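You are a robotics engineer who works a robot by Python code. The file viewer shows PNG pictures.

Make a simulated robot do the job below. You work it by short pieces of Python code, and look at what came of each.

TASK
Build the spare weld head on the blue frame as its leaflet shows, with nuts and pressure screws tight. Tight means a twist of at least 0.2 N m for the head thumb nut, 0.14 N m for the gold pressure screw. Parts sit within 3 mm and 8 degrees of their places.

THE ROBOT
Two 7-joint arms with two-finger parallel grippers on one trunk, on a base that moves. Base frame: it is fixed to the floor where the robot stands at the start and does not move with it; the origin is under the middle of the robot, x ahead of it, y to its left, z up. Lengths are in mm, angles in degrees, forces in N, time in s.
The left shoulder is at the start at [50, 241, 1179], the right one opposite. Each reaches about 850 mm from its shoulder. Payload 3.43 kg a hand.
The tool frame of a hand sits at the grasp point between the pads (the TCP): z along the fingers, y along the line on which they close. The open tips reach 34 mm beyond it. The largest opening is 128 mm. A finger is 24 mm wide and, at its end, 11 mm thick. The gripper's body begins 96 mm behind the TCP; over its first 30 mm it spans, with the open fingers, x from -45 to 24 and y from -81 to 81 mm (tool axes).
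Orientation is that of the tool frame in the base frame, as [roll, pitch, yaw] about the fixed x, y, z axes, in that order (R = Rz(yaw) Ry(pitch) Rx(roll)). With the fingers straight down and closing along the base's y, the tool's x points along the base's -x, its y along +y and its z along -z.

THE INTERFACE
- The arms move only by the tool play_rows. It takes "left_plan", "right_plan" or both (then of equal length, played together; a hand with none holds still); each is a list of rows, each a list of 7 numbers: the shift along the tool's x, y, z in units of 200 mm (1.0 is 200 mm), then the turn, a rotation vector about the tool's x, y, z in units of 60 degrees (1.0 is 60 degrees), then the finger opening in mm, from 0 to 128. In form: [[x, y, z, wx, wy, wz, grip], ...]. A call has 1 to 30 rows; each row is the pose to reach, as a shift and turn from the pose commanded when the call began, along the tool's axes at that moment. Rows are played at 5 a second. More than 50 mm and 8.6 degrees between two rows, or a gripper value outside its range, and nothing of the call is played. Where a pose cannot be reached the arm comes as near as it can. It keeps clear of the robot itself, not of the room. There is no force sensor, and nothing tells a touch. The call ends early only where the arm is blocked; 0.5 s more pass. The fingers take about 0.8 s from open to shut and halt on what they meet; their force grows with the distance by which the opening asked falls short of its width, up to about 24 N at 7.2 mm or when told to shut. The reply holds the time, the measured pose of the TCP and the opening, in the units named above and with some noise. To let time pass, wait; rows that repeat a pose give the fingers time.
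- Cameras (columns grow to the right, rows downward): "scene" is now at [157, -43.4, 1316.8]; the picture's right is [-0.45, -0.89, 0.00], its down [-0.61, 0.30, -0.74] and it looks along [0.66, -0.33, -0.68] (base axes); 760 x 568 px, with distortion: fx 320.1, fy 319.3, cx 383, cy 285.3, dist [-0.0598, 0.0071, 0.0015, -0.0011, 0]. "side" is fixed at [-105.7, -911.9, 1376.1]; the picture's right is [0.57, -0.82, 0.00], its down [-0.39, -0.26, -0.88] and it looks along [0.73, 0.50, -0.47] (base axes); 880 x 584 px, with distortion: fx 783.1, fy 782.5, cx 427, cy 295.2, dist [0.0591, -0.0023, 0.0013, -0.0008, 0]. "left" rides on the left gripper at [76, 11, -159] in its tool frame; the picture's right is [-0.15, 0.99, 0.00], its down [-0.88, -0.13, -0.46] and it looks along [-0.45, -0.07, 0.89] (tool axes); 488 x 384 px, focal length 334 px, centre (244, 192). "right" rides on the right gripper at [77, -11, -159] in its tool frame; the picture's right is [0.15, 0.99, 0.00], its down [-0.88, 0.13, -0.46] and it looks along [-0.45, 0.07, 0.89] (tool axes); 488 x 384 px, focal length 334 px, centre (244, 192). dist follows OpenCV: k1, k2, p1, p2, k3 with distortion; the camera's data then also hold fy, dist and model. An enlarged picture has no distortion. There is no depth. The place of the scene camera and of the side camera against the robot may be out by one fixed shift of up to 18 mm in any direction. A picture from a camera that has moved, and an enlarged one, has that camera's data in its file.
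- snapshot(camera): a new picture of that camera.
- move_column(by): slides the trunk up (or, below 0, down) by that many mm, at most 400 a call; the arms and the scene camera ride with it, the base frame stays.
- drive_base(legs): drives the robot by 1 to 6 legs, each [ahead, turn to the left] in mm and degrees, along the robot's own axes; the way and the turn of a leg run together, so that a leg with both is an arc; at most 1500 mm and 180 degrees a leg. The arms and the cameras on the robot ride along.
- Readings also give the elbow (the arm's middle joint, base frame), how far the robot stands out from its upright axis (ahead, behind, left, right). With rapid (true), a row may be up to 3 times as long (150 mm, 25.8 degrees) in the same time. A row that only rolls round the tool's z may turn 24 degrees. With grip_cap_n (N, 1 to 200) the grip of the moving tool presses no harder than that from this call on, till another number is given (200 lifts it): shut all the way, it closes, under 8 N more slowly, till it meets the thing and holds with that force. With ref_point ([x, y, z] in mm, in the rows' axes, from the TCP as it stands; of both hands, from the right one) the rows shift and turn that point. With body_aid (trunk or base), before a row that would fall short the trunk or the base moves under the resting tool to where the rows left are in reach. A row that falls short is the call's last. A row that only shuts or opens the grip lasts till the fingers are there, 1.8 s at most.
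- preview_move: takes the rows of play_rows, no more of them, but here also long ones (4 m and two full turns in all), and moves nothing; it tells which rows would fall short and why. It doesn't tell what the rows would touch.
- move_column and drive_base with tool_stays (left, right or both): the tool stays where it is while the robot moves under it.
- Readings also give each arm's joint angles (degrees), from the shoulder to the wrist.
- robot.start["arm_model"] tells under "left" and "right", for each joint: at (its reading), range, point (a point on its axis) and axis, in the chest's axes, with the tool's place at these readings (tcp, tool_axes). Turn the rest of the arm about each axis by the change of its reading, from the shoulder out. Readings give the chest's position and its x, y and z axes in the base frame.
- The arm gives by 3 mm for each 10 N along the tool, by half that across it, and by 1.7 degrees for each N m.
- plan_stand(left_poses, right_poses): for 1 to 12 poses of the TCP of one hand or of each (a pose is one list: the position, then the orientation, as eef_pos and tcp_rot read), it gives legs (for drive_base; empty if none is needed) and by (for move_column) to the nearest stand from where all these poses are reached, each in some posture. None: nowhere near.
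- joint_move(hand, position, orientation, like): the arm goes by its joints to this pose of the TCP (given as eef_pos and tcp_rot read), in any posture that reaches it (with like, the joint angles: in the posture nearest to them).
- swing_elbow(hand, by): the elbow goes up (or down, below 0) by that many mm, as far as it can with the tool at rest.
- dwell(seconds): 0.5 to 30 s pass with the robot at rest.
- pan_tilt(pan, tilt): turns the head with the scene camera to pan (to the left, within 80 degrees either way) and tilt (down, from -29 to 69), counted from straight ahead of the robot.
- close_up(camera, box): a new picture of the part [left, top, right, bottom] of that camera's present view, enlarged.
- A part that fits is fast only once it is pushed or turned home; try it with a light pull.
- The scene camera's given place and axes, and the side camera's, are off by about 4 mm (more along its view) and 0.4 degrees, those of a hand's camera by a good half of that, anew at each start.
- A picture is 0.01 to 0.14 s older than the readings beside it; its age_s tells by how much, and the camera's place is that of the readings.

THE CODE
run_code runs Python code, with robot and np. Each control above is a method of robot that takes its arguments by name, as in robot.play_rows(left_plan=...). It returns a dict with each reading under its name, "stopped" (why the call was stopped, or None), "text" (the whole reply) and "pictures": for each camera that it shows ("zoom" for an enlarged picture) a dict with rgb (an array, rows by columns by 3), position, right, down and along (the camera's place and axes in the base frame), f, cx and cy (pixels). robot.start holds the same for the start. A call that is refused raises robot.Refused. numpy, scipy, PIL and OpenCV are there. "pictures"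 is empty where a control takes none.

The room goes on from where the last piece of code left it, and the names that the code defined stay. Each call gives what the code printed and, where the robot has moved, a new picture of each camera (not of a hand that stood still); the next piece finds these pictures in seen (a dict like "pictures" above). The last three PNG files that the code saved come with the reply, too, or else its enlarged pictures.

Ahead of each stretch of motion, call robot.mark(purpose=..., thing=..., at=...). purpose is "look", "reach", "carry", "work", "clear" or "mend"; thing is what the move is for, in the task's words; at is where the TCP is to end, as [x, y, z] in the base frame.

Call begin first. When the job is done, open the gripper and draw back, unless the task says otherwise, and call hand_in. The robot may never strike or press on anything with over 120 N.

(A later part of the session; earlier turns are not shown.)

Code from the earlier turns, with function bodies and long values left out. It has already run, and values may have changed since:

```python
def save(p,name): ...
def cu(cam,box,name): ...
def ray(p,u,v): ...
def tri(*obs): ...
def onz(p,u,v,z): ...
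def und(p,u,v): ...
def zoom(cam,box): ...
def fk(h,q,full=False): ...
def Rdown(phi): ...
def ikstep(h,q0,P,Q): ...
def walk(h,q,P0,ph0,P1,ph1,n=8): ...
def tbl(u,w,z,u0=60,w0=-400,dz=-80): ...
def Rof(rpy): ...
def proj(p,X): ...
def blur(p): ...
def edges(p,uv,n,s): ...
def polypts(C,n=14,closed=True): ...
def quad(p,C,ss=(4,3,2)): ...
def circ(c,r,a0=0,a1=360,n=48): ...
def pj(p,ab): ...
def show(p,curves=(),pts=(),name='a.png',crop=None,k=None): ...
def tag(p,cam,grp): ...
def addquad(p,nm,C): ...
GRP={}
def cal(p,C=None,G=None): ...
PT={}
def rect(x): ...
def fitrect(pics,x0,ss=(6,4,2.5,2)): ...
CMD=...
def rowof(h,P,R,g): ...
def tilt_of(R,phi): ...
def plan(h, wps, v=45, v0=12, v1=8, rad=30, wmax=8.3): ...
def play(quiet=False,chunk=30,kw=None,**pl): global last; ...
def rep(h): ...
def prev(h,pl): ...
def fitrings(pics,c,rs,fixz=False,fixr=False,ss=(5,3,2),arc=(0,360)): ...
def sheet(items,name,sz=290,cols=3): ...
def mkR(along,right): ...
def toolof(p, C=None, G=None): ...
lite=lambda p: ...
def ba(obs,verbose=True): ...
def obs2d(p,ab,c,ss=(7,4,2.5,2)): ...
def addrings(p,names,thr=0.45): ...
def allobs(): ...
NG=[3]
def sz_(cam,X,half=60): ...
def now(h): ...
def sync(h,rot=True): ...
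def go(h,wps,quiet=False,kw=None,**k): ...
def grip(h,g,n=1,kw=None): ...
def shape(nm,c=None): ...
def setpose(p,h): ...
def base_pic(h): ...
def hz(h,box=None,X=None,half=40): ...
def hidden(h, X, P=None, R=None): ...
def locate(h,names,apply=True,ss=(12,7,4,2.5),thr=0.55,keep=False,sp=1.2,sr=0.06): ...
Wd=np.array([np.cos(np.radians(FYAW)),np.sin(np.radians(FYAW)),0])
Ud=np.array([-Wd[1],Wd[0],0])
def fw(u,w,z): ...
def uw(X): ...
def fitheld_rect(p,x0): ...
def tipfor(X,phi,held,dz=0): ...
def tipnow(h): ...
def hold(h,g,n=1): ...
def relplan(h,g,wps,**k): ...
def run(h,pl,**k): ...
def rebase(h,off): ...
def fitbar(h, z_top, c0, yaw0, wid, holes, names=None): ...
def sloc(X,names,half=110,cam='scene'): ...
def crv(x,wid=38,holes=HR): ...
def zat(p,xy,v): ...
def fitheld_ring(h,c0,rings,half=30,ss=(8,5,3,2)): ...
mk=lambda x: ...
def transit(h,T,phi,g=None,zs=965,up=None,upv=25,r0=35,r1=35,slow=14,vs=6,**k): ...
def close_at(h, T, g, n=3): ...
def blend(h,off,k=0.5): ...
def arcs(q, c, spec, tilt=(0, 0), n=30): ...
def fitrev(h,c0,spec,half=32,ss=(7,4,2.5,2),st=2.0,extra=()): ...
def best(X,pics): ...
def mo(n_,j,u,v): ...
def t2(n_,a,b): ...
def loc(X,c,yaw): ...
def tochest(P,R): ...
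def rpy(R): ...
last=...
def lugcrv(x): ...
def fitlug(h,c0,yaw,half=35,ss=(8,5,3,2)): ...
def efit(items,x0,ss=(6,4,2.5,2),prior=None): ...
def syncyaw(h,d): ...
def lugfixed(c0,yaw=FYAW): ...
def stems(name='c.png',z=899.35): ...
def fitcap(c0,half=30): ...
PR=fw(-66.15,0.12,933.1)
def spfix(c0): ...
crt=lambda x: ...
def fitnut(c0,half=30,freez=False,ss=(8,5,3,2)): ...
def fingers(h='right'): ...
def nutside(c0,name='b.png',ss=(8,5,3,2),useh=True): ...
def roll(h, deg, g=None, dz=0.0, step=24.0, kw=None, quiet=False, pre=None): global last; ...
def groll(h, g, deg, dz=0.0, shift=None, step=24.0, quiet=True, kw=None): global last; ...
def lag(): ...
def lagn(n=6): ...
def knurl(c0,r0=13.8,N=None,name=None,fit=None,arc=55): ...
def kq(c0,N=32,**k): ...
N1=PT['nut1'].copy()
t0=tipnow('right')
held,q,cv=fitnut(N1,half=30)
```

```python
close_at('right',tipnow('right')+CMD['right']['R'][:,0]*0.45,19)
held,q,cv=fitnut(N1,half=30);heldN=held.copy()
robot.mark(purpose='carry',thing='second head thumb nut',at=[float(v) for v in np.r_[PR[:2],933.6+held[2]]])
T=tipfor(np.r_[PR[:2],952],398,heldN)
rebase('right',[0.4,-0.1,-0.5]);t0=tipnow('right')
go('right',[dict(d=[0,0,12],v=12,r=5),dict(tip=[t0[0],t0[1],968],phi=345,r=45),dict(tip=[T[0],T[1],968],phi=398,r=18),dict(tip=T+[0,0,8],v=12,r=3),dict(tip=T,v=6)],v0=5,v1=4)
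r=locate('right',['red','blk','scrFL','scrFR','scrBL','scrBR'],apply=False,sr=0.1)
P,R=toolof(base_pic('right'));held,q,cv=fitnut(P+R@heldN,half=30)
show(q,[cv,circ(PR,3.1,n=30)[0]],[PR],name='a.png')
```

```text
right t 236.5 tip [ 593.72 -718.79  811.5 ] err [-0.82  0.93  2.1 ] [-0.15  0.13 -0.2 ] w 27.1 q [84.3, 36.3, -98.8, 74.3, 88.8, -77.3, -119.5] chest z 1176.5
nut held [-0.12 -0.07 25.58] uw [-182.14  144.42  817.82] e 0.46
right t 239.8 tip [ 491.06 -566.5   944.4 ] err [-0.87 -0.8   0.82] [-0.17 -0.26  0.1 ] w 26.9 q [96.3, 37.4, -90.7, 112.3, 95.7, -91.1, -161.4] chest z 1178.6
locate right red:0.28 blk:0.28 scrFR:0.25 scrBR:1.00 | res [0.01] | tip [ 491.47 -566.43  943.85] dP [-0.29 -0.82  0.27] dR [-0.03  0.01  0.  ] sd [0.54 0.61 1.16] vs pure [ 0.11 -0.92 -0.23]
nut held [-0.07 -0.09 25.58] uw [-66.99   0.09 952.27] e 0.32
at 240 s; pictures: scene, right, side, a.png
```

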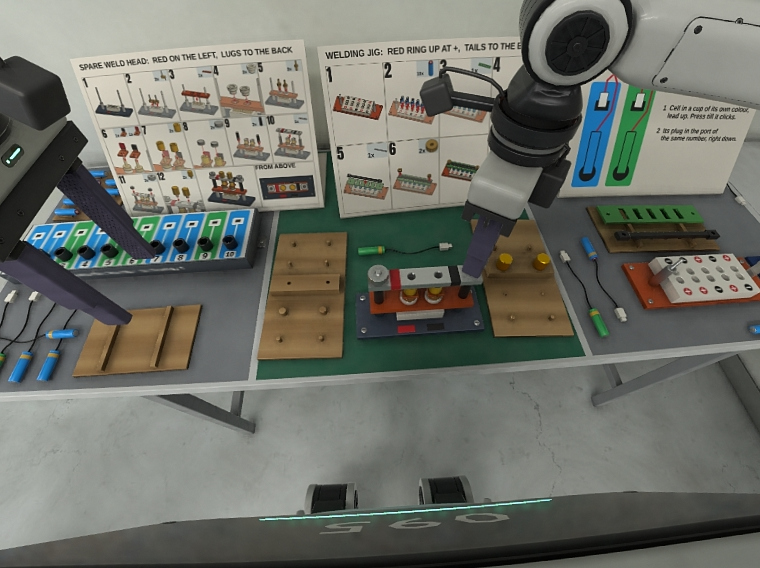

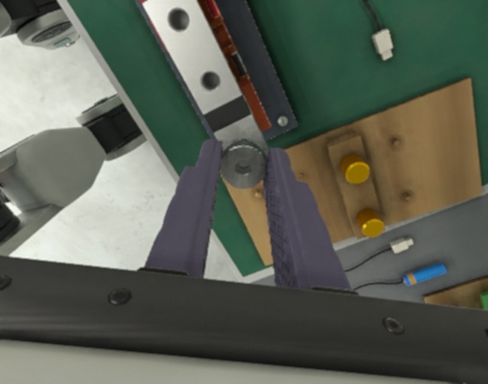

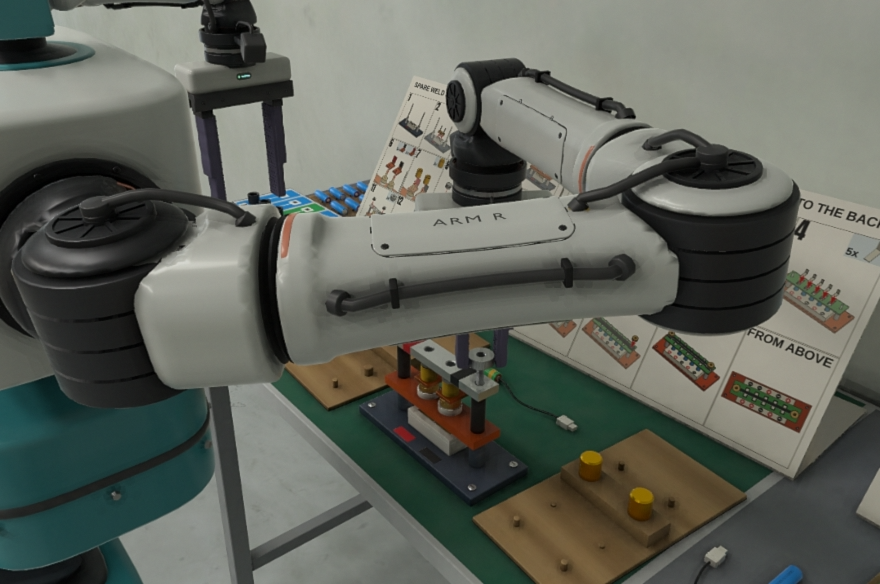

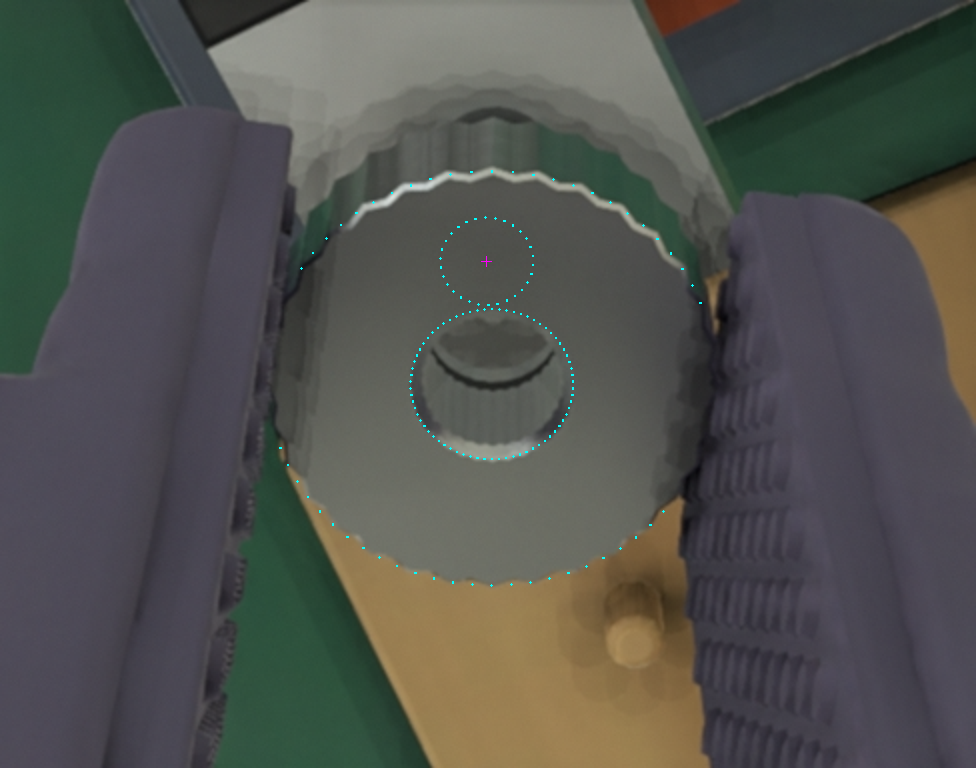

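```python
r=locate('right',['scrBR','screw1','screw2'],apply=False,sr=0.1)
P,R=toolof(base_pic('right'));cn=P+R@heldN;print('nut',uw(cn),'post',uw(PR))
qd=cal(sz_('side',np.r_[PR[:2],940],half=35));az=np.degrees(np.arctan2(*(qd['position']-cn)[[1,0]]))
def fnut(x):
    ab=[circ(x,13.8,n=70),circ(x,5.0,n=50),circ(x-[0,0,9.7],13.8,az-70,az+70,n=30)]
    return np.concatenate([a for a,b in ab]),np.concatenate([b for a,b in ab])
show(qd,[fnut(cn)[0],circ(PR,3.1,n=30)[0],circ(PR-[0,0,16.7],4,n=30)[0]],[fingers()],name='b.png')
```

```text
locate right scrBR:1.00 screw1:0.81 screw2:0.85 | res [0.04 0.11 0.11] | tip [ 491.56 -566.19  944.51] dP [-0.19 -0.56  0.92] dR [-0.07  0.04  0.1 ] sd [0.52 0.45 0.47] vs pure [ 0.21 -0.66  0.42]
nut [-66.77   0.1  952.92] post [-66.15   0.12 933.1 ]
at 240 s; pictures: b.png
```

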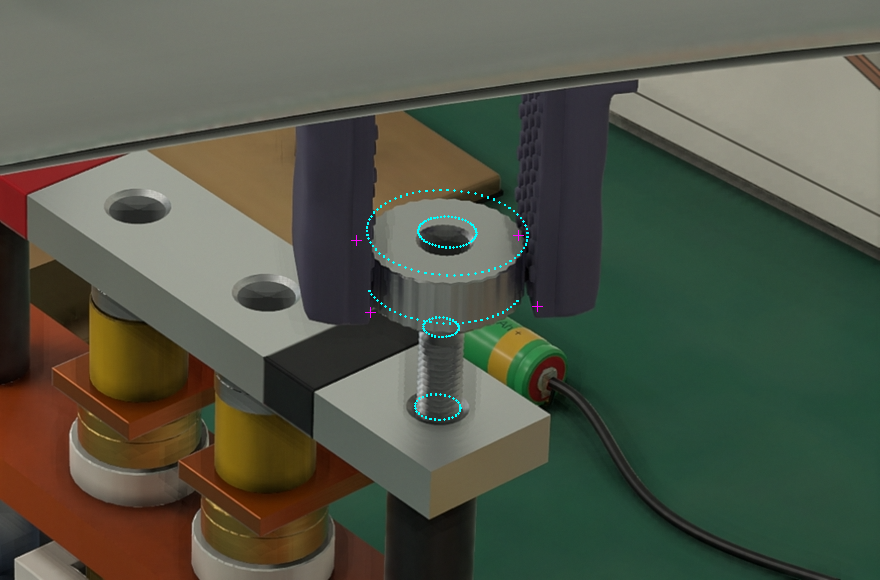

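```python
def nutside2(c0,name='b.png',ss=(8,5,3,2),spec=None,half=35):
    qd=cal(sz_('side',np.r_[c0[:2],c0[2]-5],half=half));az=np.degrees(np.arctan2(*(qd['position']-c0)[[1,0]]))
    def f(x):
        ab=[circ(x,13.8,n=70),circ(x,5.0,n=50),circ(x-[0,0,9.7],13.8,az-70,az+70,n=30)] if spec is None else spec(x,az)
        return np.concatenate([a for a,b in ab]),np.concatenate([b for a,b in ab])
    P,R=toolof(base_pic('right'));g=last['right_gripper_width']/2;a=f(c0)[0];o=(qd['position']-P)@R;xx=(a-P)@R
    d=o-xx;d/=np.linalg.norm(d,axis=1)[:,None];qq=xx[:,None]+d[:,None]*np.linspace(0,90,90)[None,:,None];ay=np.abs(qq[...,1])
    ok=~((np.abs(qq[...,0])<13)&(ay>g-0.5)&(ay<g+13)&(qq[...,2]<35)).any(1)
    n=np.cross(qd['position']-c0,[0,0,1]);n/=np.linalg.norm(n)
    g_=lambda y:c0+n*y[0]+[0,0,y[1]]
    y,e=efit([(qd,lambda y:(proj(qd,f(g_(y))[0][ok]),proj(qd,f(g_(y))[1][ok])))],[0,0],ss)
    print('side: top z',round(g_(y)[2],2),'lateral',round(y[0],2),'n(uw)',np.round([n@Ud,n@Wd],2),'e',round(e,2),'seen',ok.mean().round(2))
    if name: show(qd,[f(g_(y))[0][ok]],[fingers()],name=name)
    return g_(y)
nutside2(np.r_[PR[:2],951.5],name=None)
blend('right',[0.15,-0.65,-0.6],0.7)
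go('right',[dict(tip=tipfor(np.r_[PR[:2],946],398,heldN),v=4,r=2),dict(tip=tipfor(np.r_[PR[:2],933.7],398,heldN),v=4)],v0=3,v1=2)
x=nutside2(np.r_[PR[:2],935.1])
P,R=toolof(base_pic('right'));held,q,cv=fitnut(np.r_[PR[:2],x[2]],half=25)
show(q,[cv],[],name='a.png')
```

```text
side: top z 951.03 lateral -0.0 n(uw) [ 0.68 -0.73] e 0.36 seen 0.83
right t 241.0 tip [ 491.79 -565.95  927.7 ] err [-0.17 -0.2   2.42] [-0.25 -0.33 -0.  ] w 26.9 q [94.5, 37.4, -91.6, 112.5, 93.5, -89.7, -161.3] chest z 1178.7
side: top z 934.88 lateral -0.12 n(uw) [ 0.68 -0.73] e 0.37 seen 0.83
nut held [ 0.7  -0.09 24.41] uw [-65.47   0.57 934.87] e 0.59
at 241 s; pictures: scene, right, side, b.png, a.png
```

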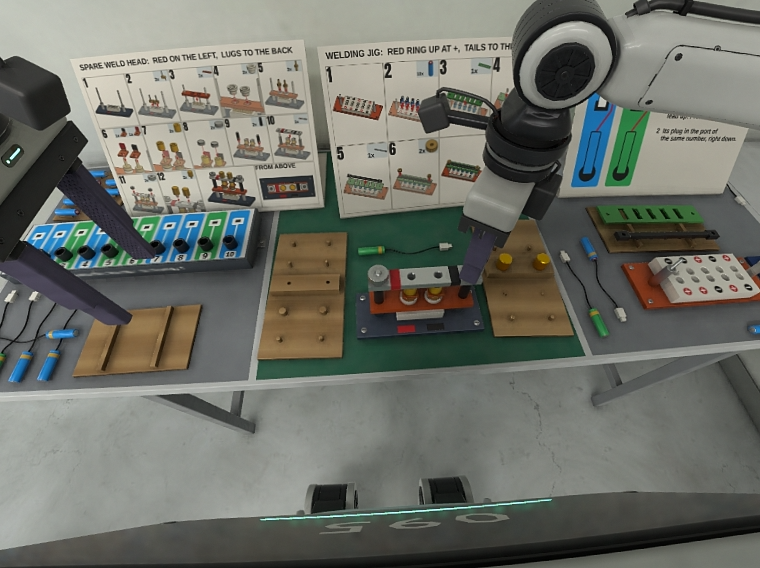

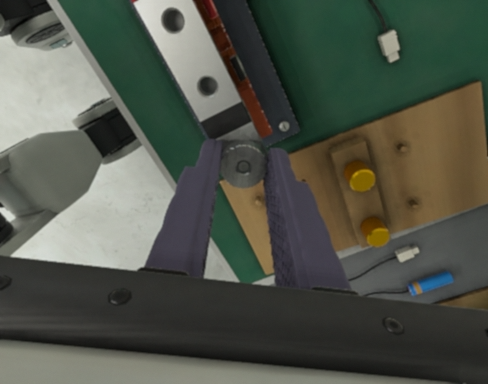

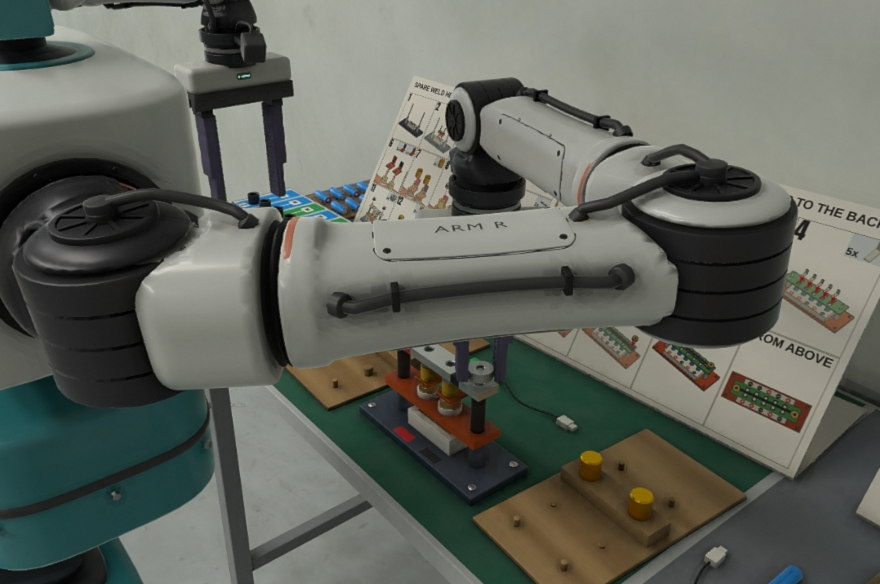

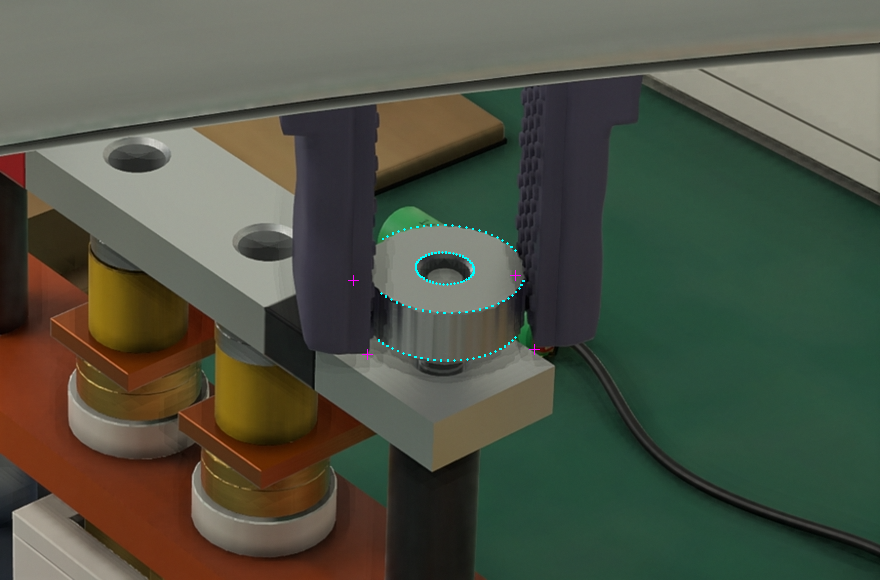

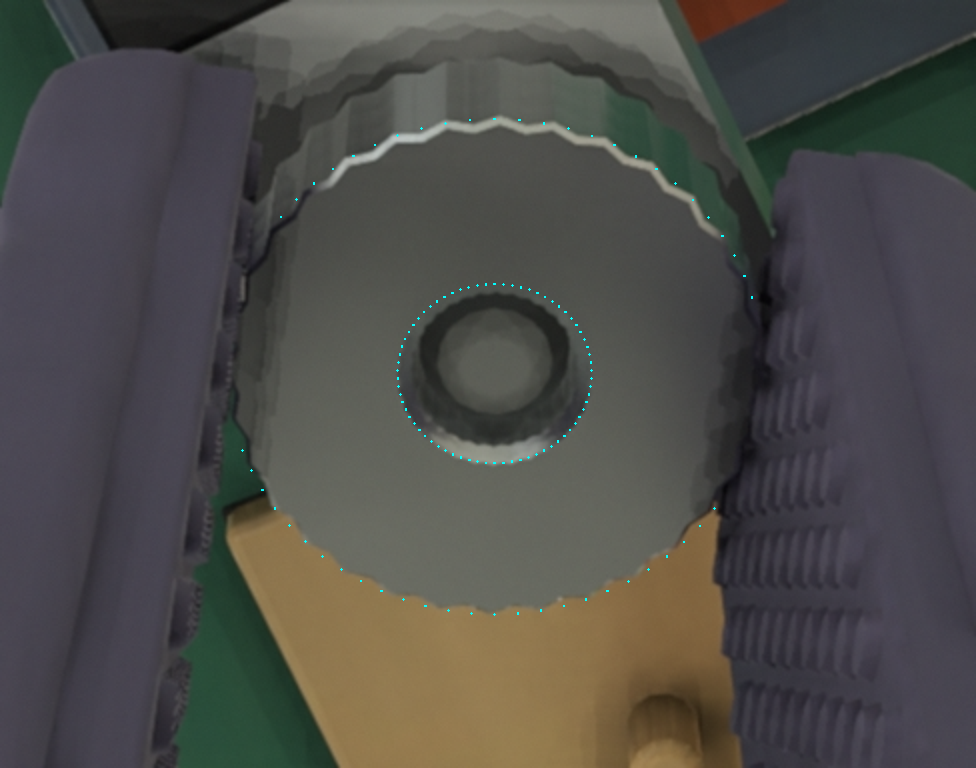

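```python
robot.mark(purpose='work',thing='second head thumb nut',at=[float(v) for v in CMD['right']['P']-[0,0,4.0]])
groll('right',19,312,dz=0.5);print('lag',lag(),'w',last['right_gripper_width']);rep('right')
groll('right',35,-312);rep('right')
x=nutside2(np.r_[PR[:2],933.9])
held,q,cv=fitnut(np.r_[PR[:2],x[2]],half=25);print(CMD['right']['P'][2]-34)
```

```text
lag -0.4 w 26.8
right t 244.2 tip [ 492.55 -564.82  926.9 ] err [0.73 0.9  2.12] [-0.21 -0.09 -0.4 ] w 26.8 q [102.4, 36.6, -101.4, 112.5, 97.6, -82.9, 150.6] chest z 1180.0
right t 248.0 tip [ 491.78 -564.51  924.2 ] err [-0.07  1.1  -0.58] [-0.02 -0.14 -0.1 ] w 34.8 q [94.6, 37.4, -92.6, 112.5, 93.4, -88.9, -161.3] chest z 1179.9
side: top z 933.79 lateral -0.12 n(uw) [ 0.68 -0.73] e 0.43 seen 1.0
nut held [-0.63 -0.02 24.99] uw [-66.61  -0.13 933.79] e 0.62
924.7827224454452
at 248 s; pictures: scene, right, side, b.png
```

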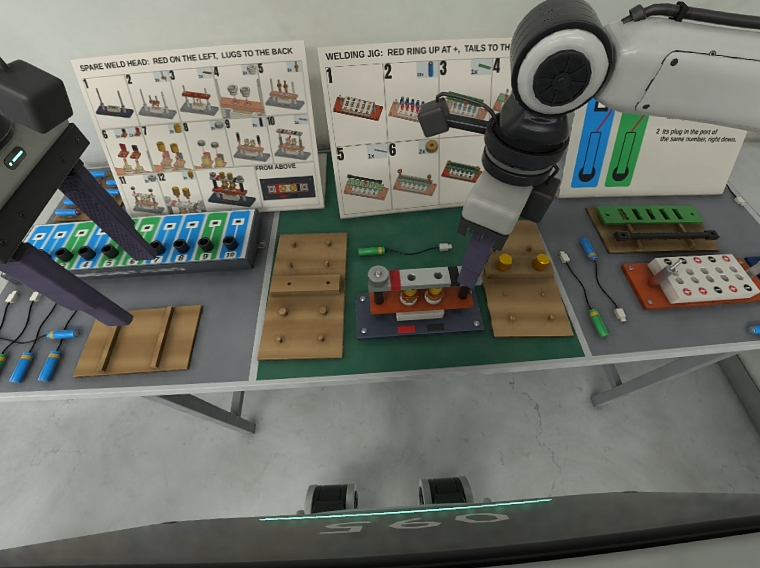

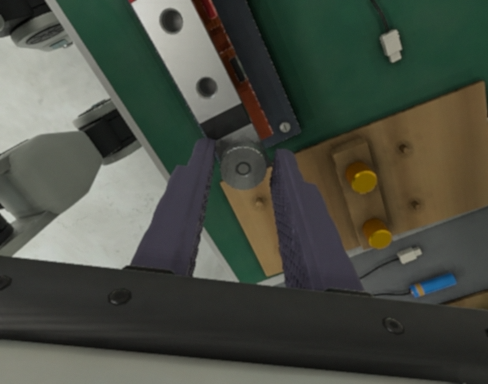

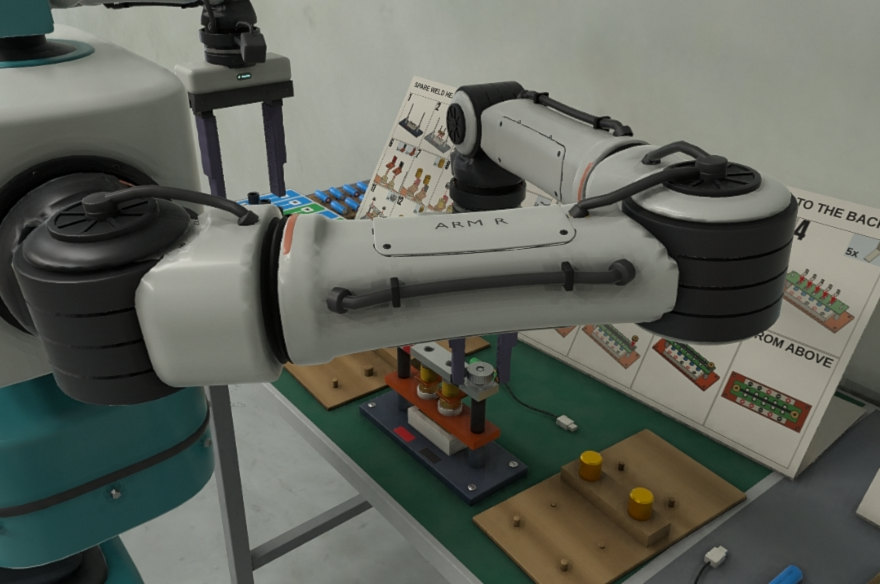

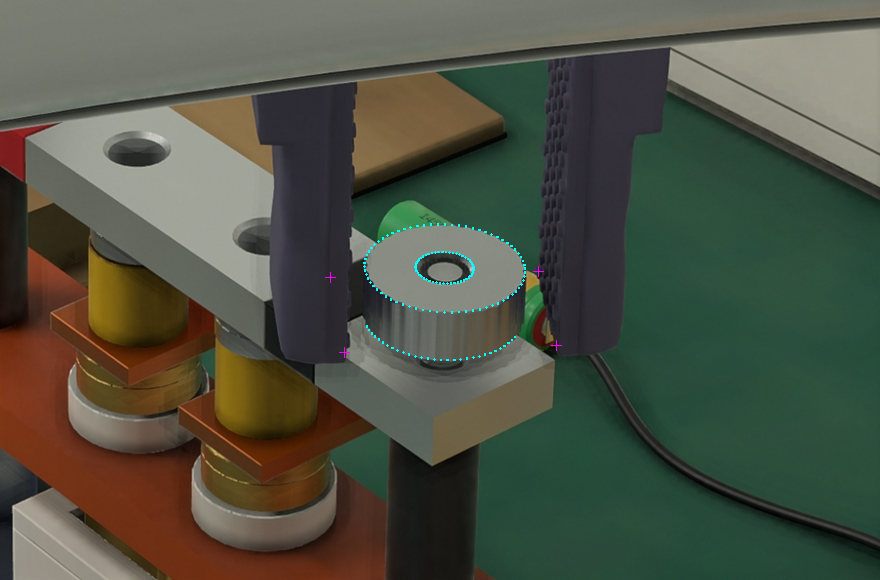

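```python
z=x[2]
for i in range(3):
    groll('right',19,312,dz=1.08);print('lag',lag(),'w',last['right_gripper_width'])
    groll('right',35,-312);rep('right')
    x=nutside2(np.r_[PR[:2],z-1.08]);dz=z-x[2];z=x[2]
    if dz<0.8: break
held,q,cv=fitnut(np.r_[PR[:2],x[2]],half=25);print(CMD['right']['P'][2]-34)
```

```text
lag -0.0 w 27.0
right t 255.5 tip [ 491.39 -565.28  923.  ] err [-0.37  0.4  -0.7 ] [-0.14  0.02 -0.1 ] w 35.1 q [94.7, 37.5, -93.0, 112.6, 93.3, -88.5, -161.3] chest z 1179.9
side: top z 932.73 lateral -0.1 n(uw) [ 0.68 -0.73] e 0.35 seen 1.0
lag 0.0 w 26.0
right t 262.6 tip [ 490.04 -565.72  923.5 ] err [-1.67 -0.    0.88] [-0.2  0.1  0.2] w 35.0 q [95.4, 37.4, -93.2, 112.6, 93.9, -88.5, -161.4] chest z 1175.3
side: top z 931.65 lateral -0.1 n(uw) [ 0.68 -0.73] e 0.49 seen 1.0
lag -0.1 w 26.6
right t 270.0 tip [ 490.7 -565.2  921.1] err [-1.07  0.4  -0.44] [ 0.  0. -0.] w 35.3 q [94.7, 37.6, -93.0, 112.6, 93.4, -88.4, -161.4] chest z 1178.8
side: top z 930.61 lateral -0.15 n(uw) [ 0.68 -0.73] e 0.48 seen 1.0
nut held [ 0.62 -0.19 24.93] uw [-65.48   0.44 930.61] e 0.49
921.5427224454451
at 270 s; pictures: scene, side, b.png
```

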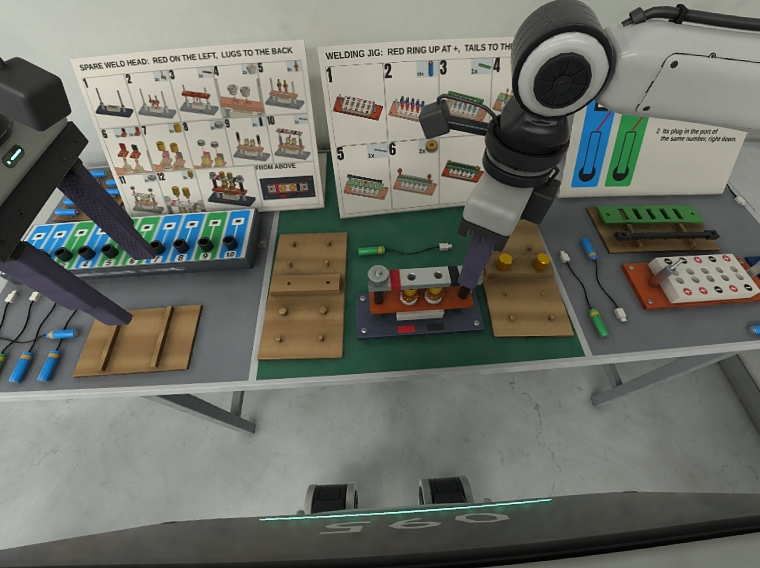

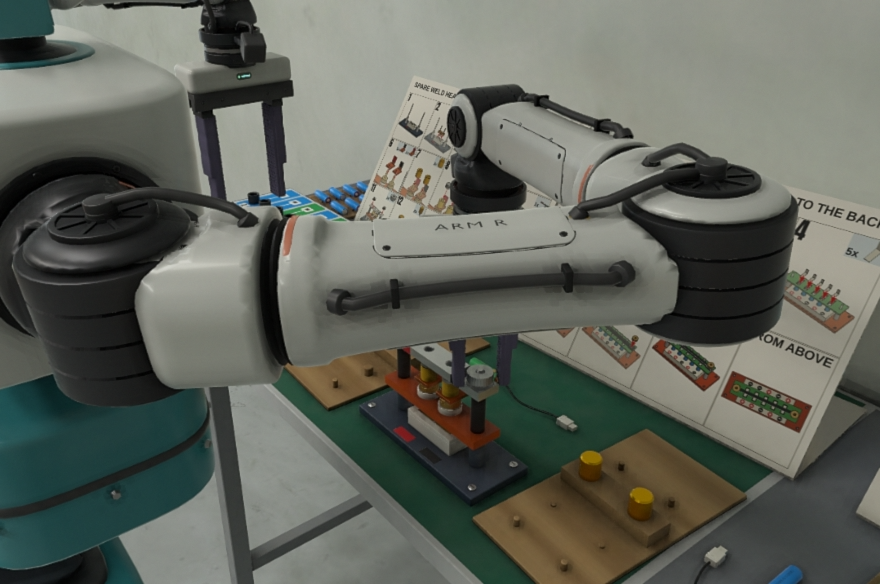

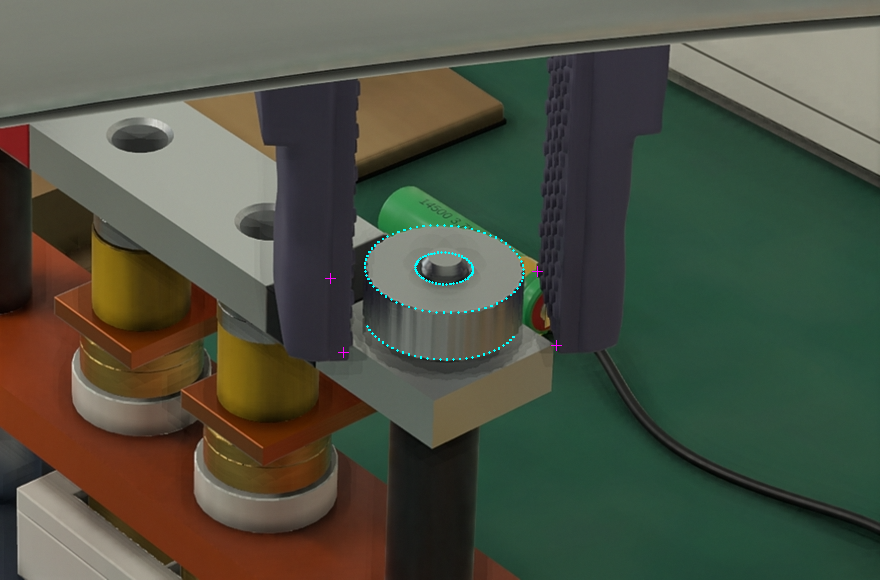

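```python
c0=np.r_[PR[:2],929.9]
groll('right',19,264,dz=0.75);print('lag',lag(),'w',last['right_gripper_width']);rep('right')
k1=kq(c0)
groll('right',19,17,dz=0.0);k=kq(c0,name='a.png');d=np.mean([(k[j][1]-k1[j][1]+17+2)%11.25-2 for j in (0,1)])
print(k1,'->',k,'nut turned (mod 11.25)',round(d,2),'phi',CMD['right']['phi'],'lag',lag(),'w',last['right_gripper_width']);rep('right')
r=locate('right',['red','blk','scrFL','scrFR','scrBL','scrBR','screw1','screw2'],apply=False,sr=0.6)
```

```text
lag 0.1 w 26.2
right t 273.4 tip [ 491.89 -563.93  920.7 ] err [ 0.03  1.5  -0.09] [ 0.28 -0.15  0.1 ] w 26.2 q [100.3, 37.2, -99.4, 112.5, 96.5, -83.8, 101.9] chest z 1176.7
[(0.16, 0.96), (0.13, 0.84)] -> [(0.15, -4.48), (0.15, -4.93)] nut turned (mod 11.25) 0.14 phi 117.0 lag 0.2 w 27.0
right t 274.1 tip [ 492.03 -564.39  920.8 ] err [0.23 1.4  0.01] [-0.31 -0.05  0.2 ] w 27.0 q [100.4, 36.8, -99.5, 112.4, 96.4, -84.1, 119.1] chest z 1176.7
locate right red:1.00 blk:1.00 scrFR:1.00 scrBL:0.27 scrBR:0.15 screw1:0.88 | res [0.04 0.07 0.11 0.04] | tip [ 491.9  -565.62  920.86] dP [0.1  0.1  0.06] dR [-0.21 -0.06  0.3 ] sd [0.99 0.85 0.39] vs pure [ 0.32 -0.38 -0.51]
at 274 s; pictures: scene, right, side, a.png
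```

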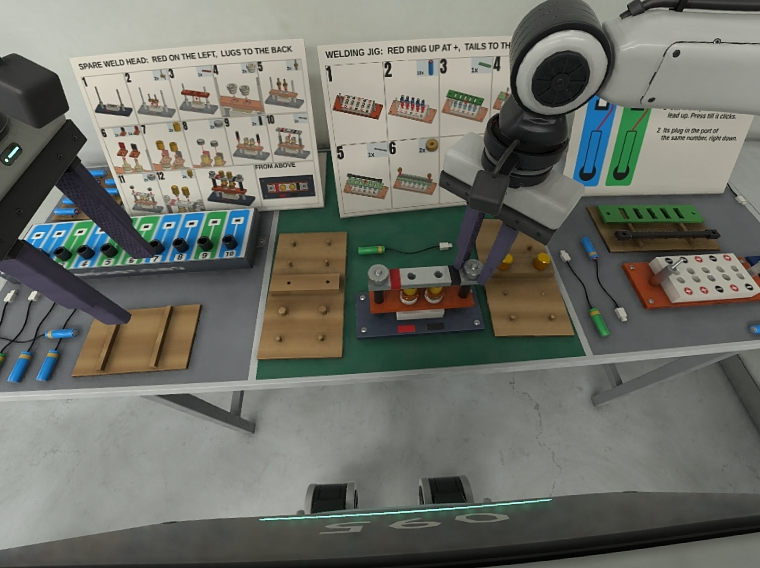

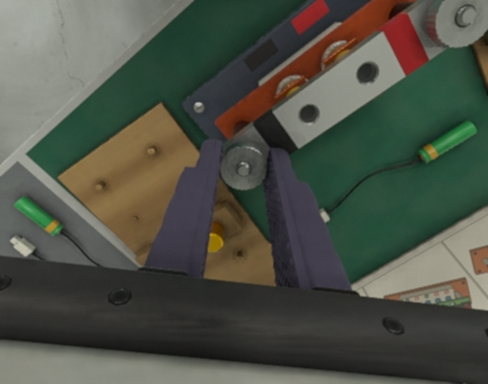

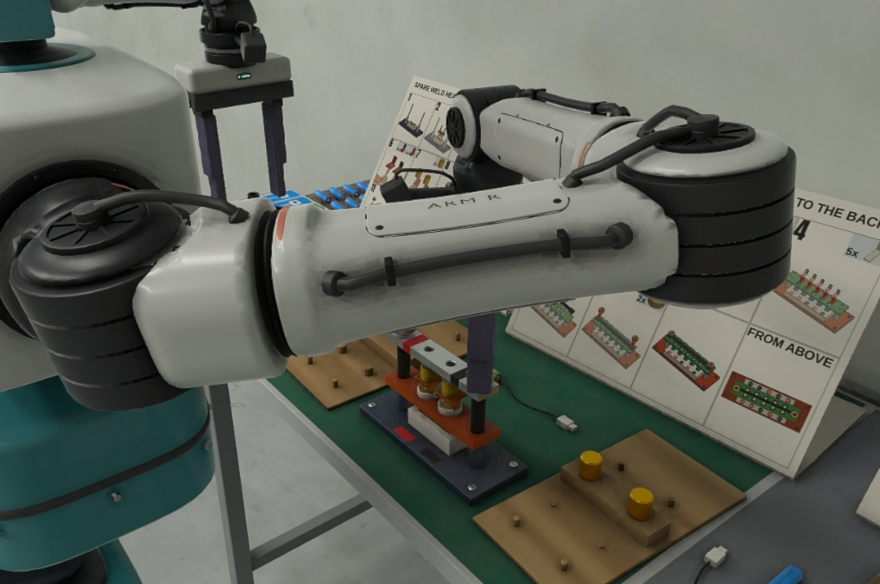

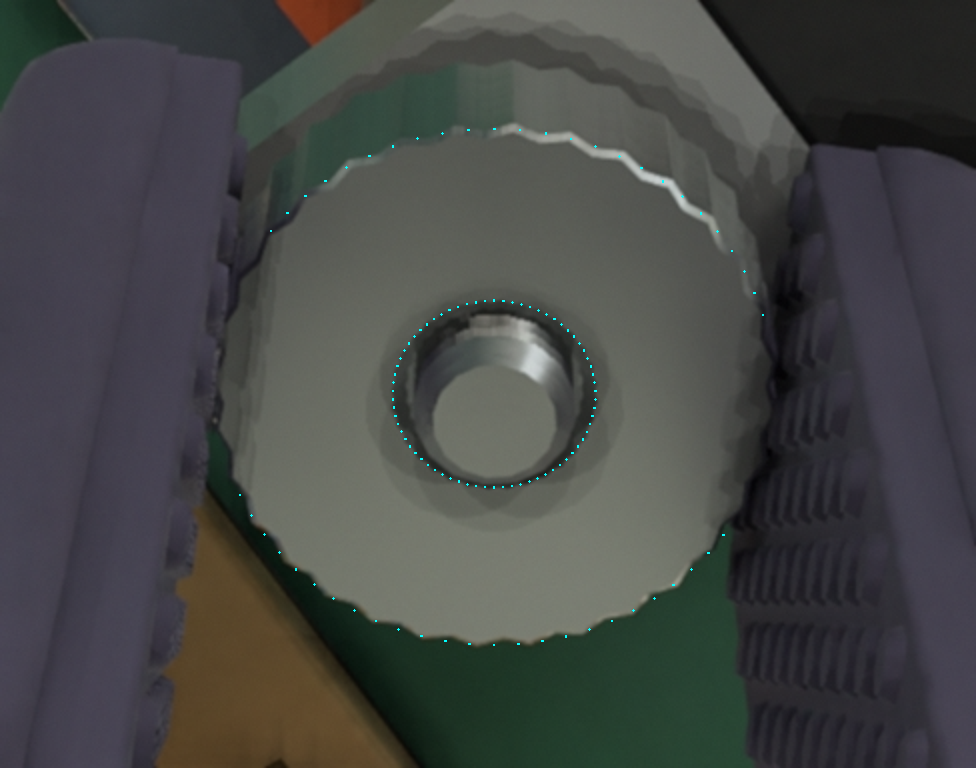

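```python
for a in (17,17):
    k1=kq(c0)
    groll('right',19,a,dz=0.0);k=kq(c0);d=np.mean([(k[j][1]-k1[j][1]+a+2)%11.25-2 for j in (0,1)])
    print(k1,'->',k,'nut turned (mod 11.25)',round(d,2),'phi',CMD['right']['phi'],'lag',lag(),'w',last['right_gripper_width']);rep('right')
    r=locate('right',['red','blk','scrFL','scrFR','scrBL','scrBR','screw1','screw2'],apply=False,sr=0.6)
    if GRP['r'+str(NG[0])][5]>0.6: break
```

```text
[(0.16, -4.57), (0.17, -5.01)] -> [(0.15, 0.9), (0.17, 1.08)] nut turned (mod 11.25) 0.28 phi 100.0 lag -0.1 w 26.6
right t 274.6 tip [ 491.98 -564.01  920.8 ] err [0.13 1.7  0.01] [-0.18 -0.13 -0.1 ] w 26.6 q [101.5, 36.7, -100.6, 112.6, 96.9, -83.2, 136.4] chest z 1176.4
locate right blk:1.00 scrFR:1.00 scrBR:0.10 screw1:0.85 | res [0.06 0.12 0.05] | tip [ 492.01 -565.52  921.1 ] dP [0.2  0.14 0.31] dR [-0.11 -0.07  0.13] sd [1.02 0.97 0.59] vs pure [ 0.43 -0.35 -0.26]
[(0.14, 0.85), (0.14, 1.14)] -> [(0.16, -4.5), (0.2, -4.77)] nut turned (mod 11.25) 0.12 phi 83.0 lag 0.2 w 27.3
right t 275.1 tip [ 492.1  -565.93  921.4 ] err [ 0.23 -0.2   0.61] [-0.22 -0.17  0.2 ] w 27.3 q [101.5, 36.8, -100.7, 112.6, 96.8, -83.2, 152.9] chest z 1176.5
locate right blk:1.00 scrFR:1.00 scrBR:0.39 | res [0.02 0.02] | tip [ 492.19 -566.53  920.63] dP [ 0.4  -0.82 -0.16] dR [-0.19 -0.03  0.25] sd [1.11 1.07 0.71] vs pure [ 0.62 -1.31 -0.73]
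at 275 s; pictures: scene, right, side, 869_zoom.png, 870_zoom.png, 871_zoom.png
```

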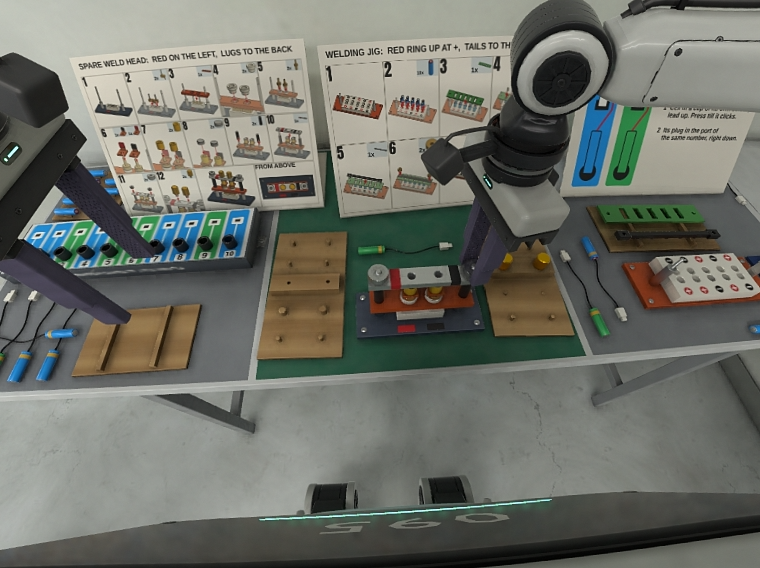

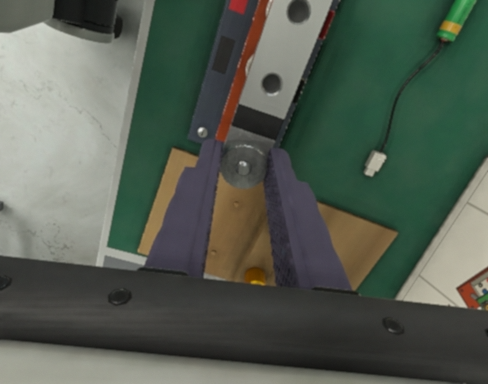

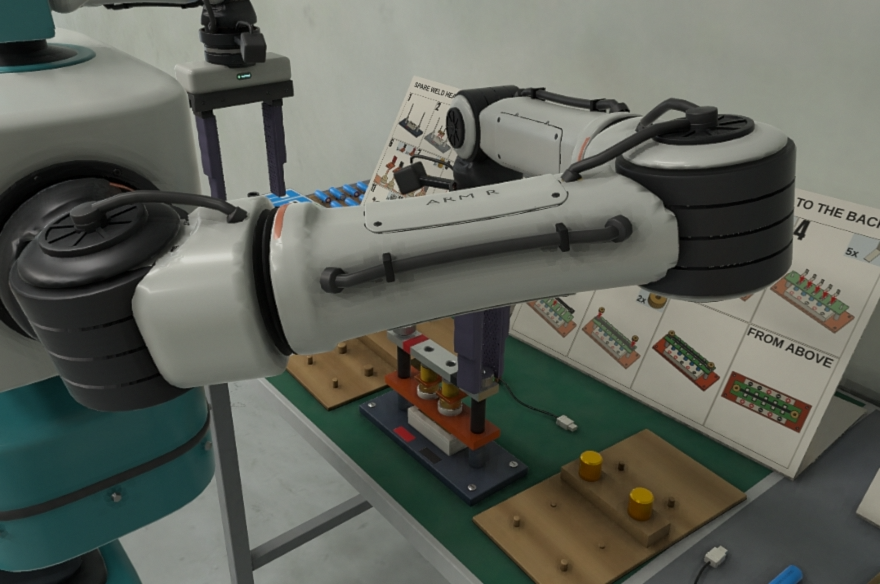

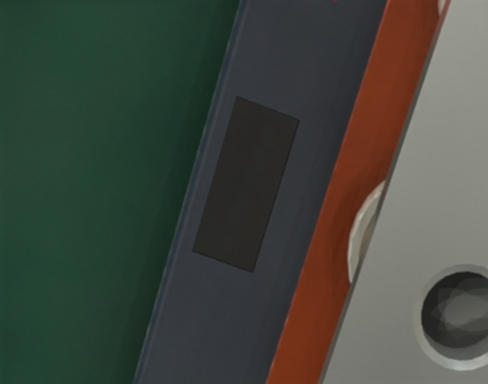

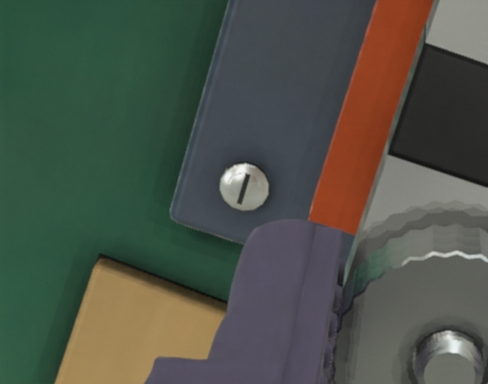

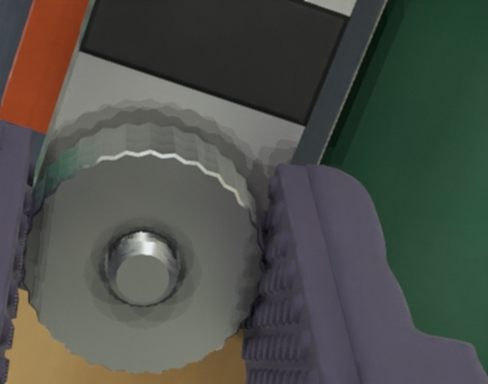

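```python
S1=PT['screw1'].copy()
robot.mark(purpose='clear',thing='second head thumb nut',at=[float(v) for v in tipnow('right')+[0,0,34+25]])
grip('right',36)
rebase('right',[0.2,-0.7,-0.7]);t0=tipnow('right')
robot.mark(purpose='reach',thing='gold pressure screw',at=[float(v) for v in S1+[0,0,34-10]])
go('right',[dict(d=[0,0,14],v=14,r=5),dict(tip=[t0[0],t0[1],955],phi=105,r=18),dict(tip=[S1[0],S1[1],955],phi=190,g=35,r=55),dict(tip=[S1[0],S1[1],872],phi=240,v=25,r=5),dict(tip=[S1[0],S1[1],855],v=14)],v0=6,v1=5)
r=locate('right',['screw1','screw2','scrFR','scrBR','blk'],apply=False,sr=0.1)
```

```text
right t 275.9 tip [ 491.84 -565.99  921.2 ] err [ 0.13 -0.4   0.41] [ 0.01  0.1  -0.1 ] w 36.0 q [101.4, 36.8, -100.6, 112.4, 97.1, -83.3, 153.0] chest z 1176.4
right t 280.7 tip [ 534.39 -679.47  855.2 ] err [ 0.21 -0.29  0.2 ] [-0.12  0.19  0.1 ] w 36.0 q [89.6, 44.6, -99.0, 96.6, 88.6, -81.1, -26.1] chest z 1177.1
locate right screw1:0.90 screw2:0.92 scrFR:0.85 blk:0.89 | res [0.12 0.11 0.33 3.4 ] | tip [ 534.1  -679.72  854.67] dP [-0.18 -0.63 -0.33] dR [ 0.03  0.02 -0.04] sd [0.34 0.3  0.39] vs pure [ 0.02 -1.33 -1.03]
at 281 s; pictures: scene, right, side, 876_zoom.png, 877_zoom.png, 878_zoom.png
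```

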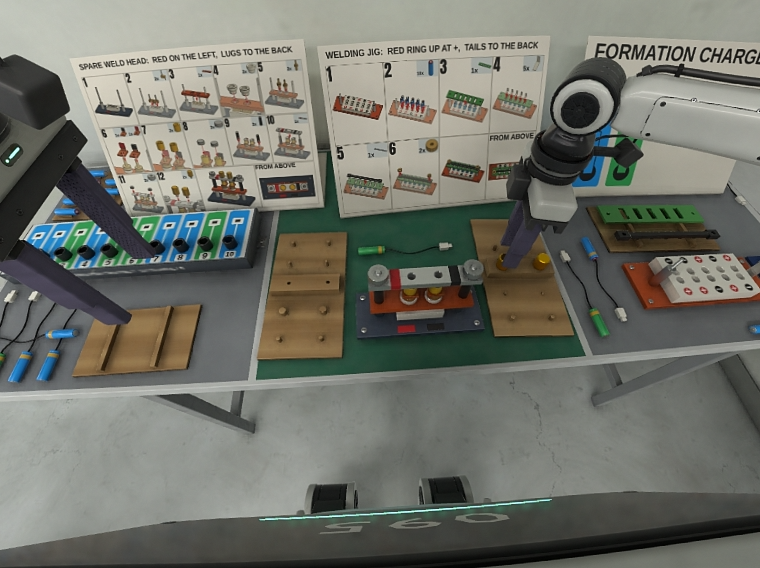

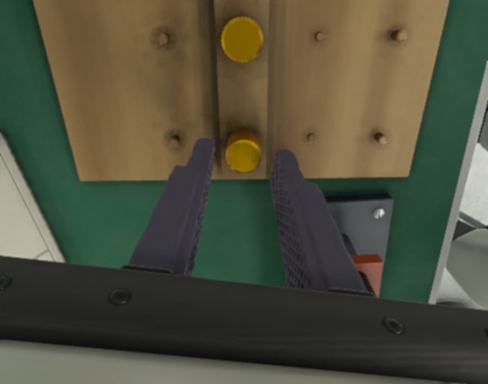

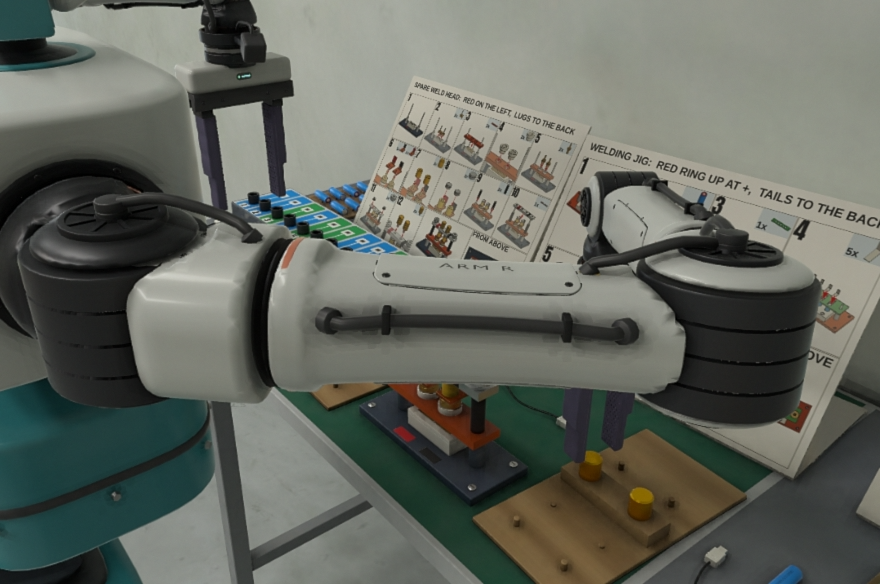

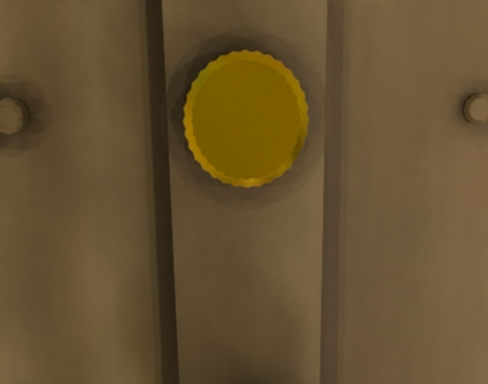

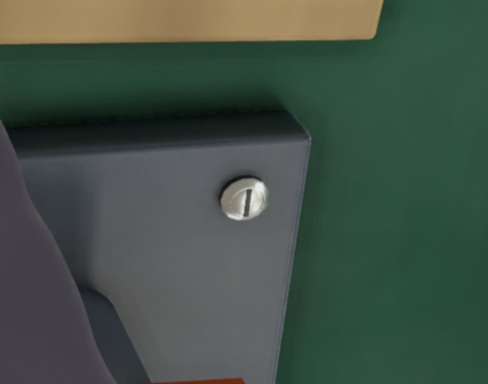

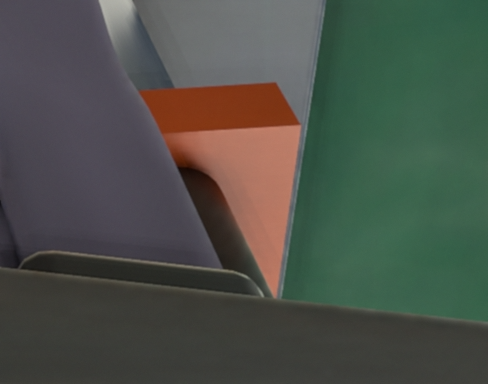

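```python
blend('right',[0.02,-1.33,-1.03],0.6)
go('right',[dict(tip=[S1[0],S1[1],831.0],v=10)],v0=6,v1=3)
def fitscr(c0,half=28,freez=False,ss=(8,5,3,2)):
    p=hz('right',X=c0,half=half);q=cal(p);P,R=toolof(p)
    def f(x):
        ab=[circ(x,11.3,n=80),circ(x+[0,0,1.3],10.0,n=60)]
        return np.concatenate([a for a,b in ab]),np.concatenate([b for a,b in ab])
    ok=~hidden('right',f(c0)[0])
    x,e=efit([(q,lambda x:(proj(q,f(x)[0][ok]),proj(q,f(x)[1][ok])))],c0,ss,prior=lambda x:np.array([(x[2]-c0[2])*(0.02 if freez else 30)]))
    held=R.T@(x-P);print('screw held',held,'uw',uw(x),'e',round(e,2));return held,q,f(x)[0][ok]
held,q,cv=fitscr(S1)
show(q,[cv],[fingers()],name='a.png')
```

```text
right t 281.7 tip [ 535.06 -679.22  830.8 ] err [ 0.91  0.01 -0.2 ] [-0.21  0.24 -0.1 ] w 36.0 q [87.1, 44.0, -99.7, 95.6, 86.7, -78.7, -26.1] chest z 1177.1
screw held [-0.38  0.57 22.47] uw [-161.17   74.34  842.53] e 0.72
at 282 s; pictures: scene, right, side, a.png
```

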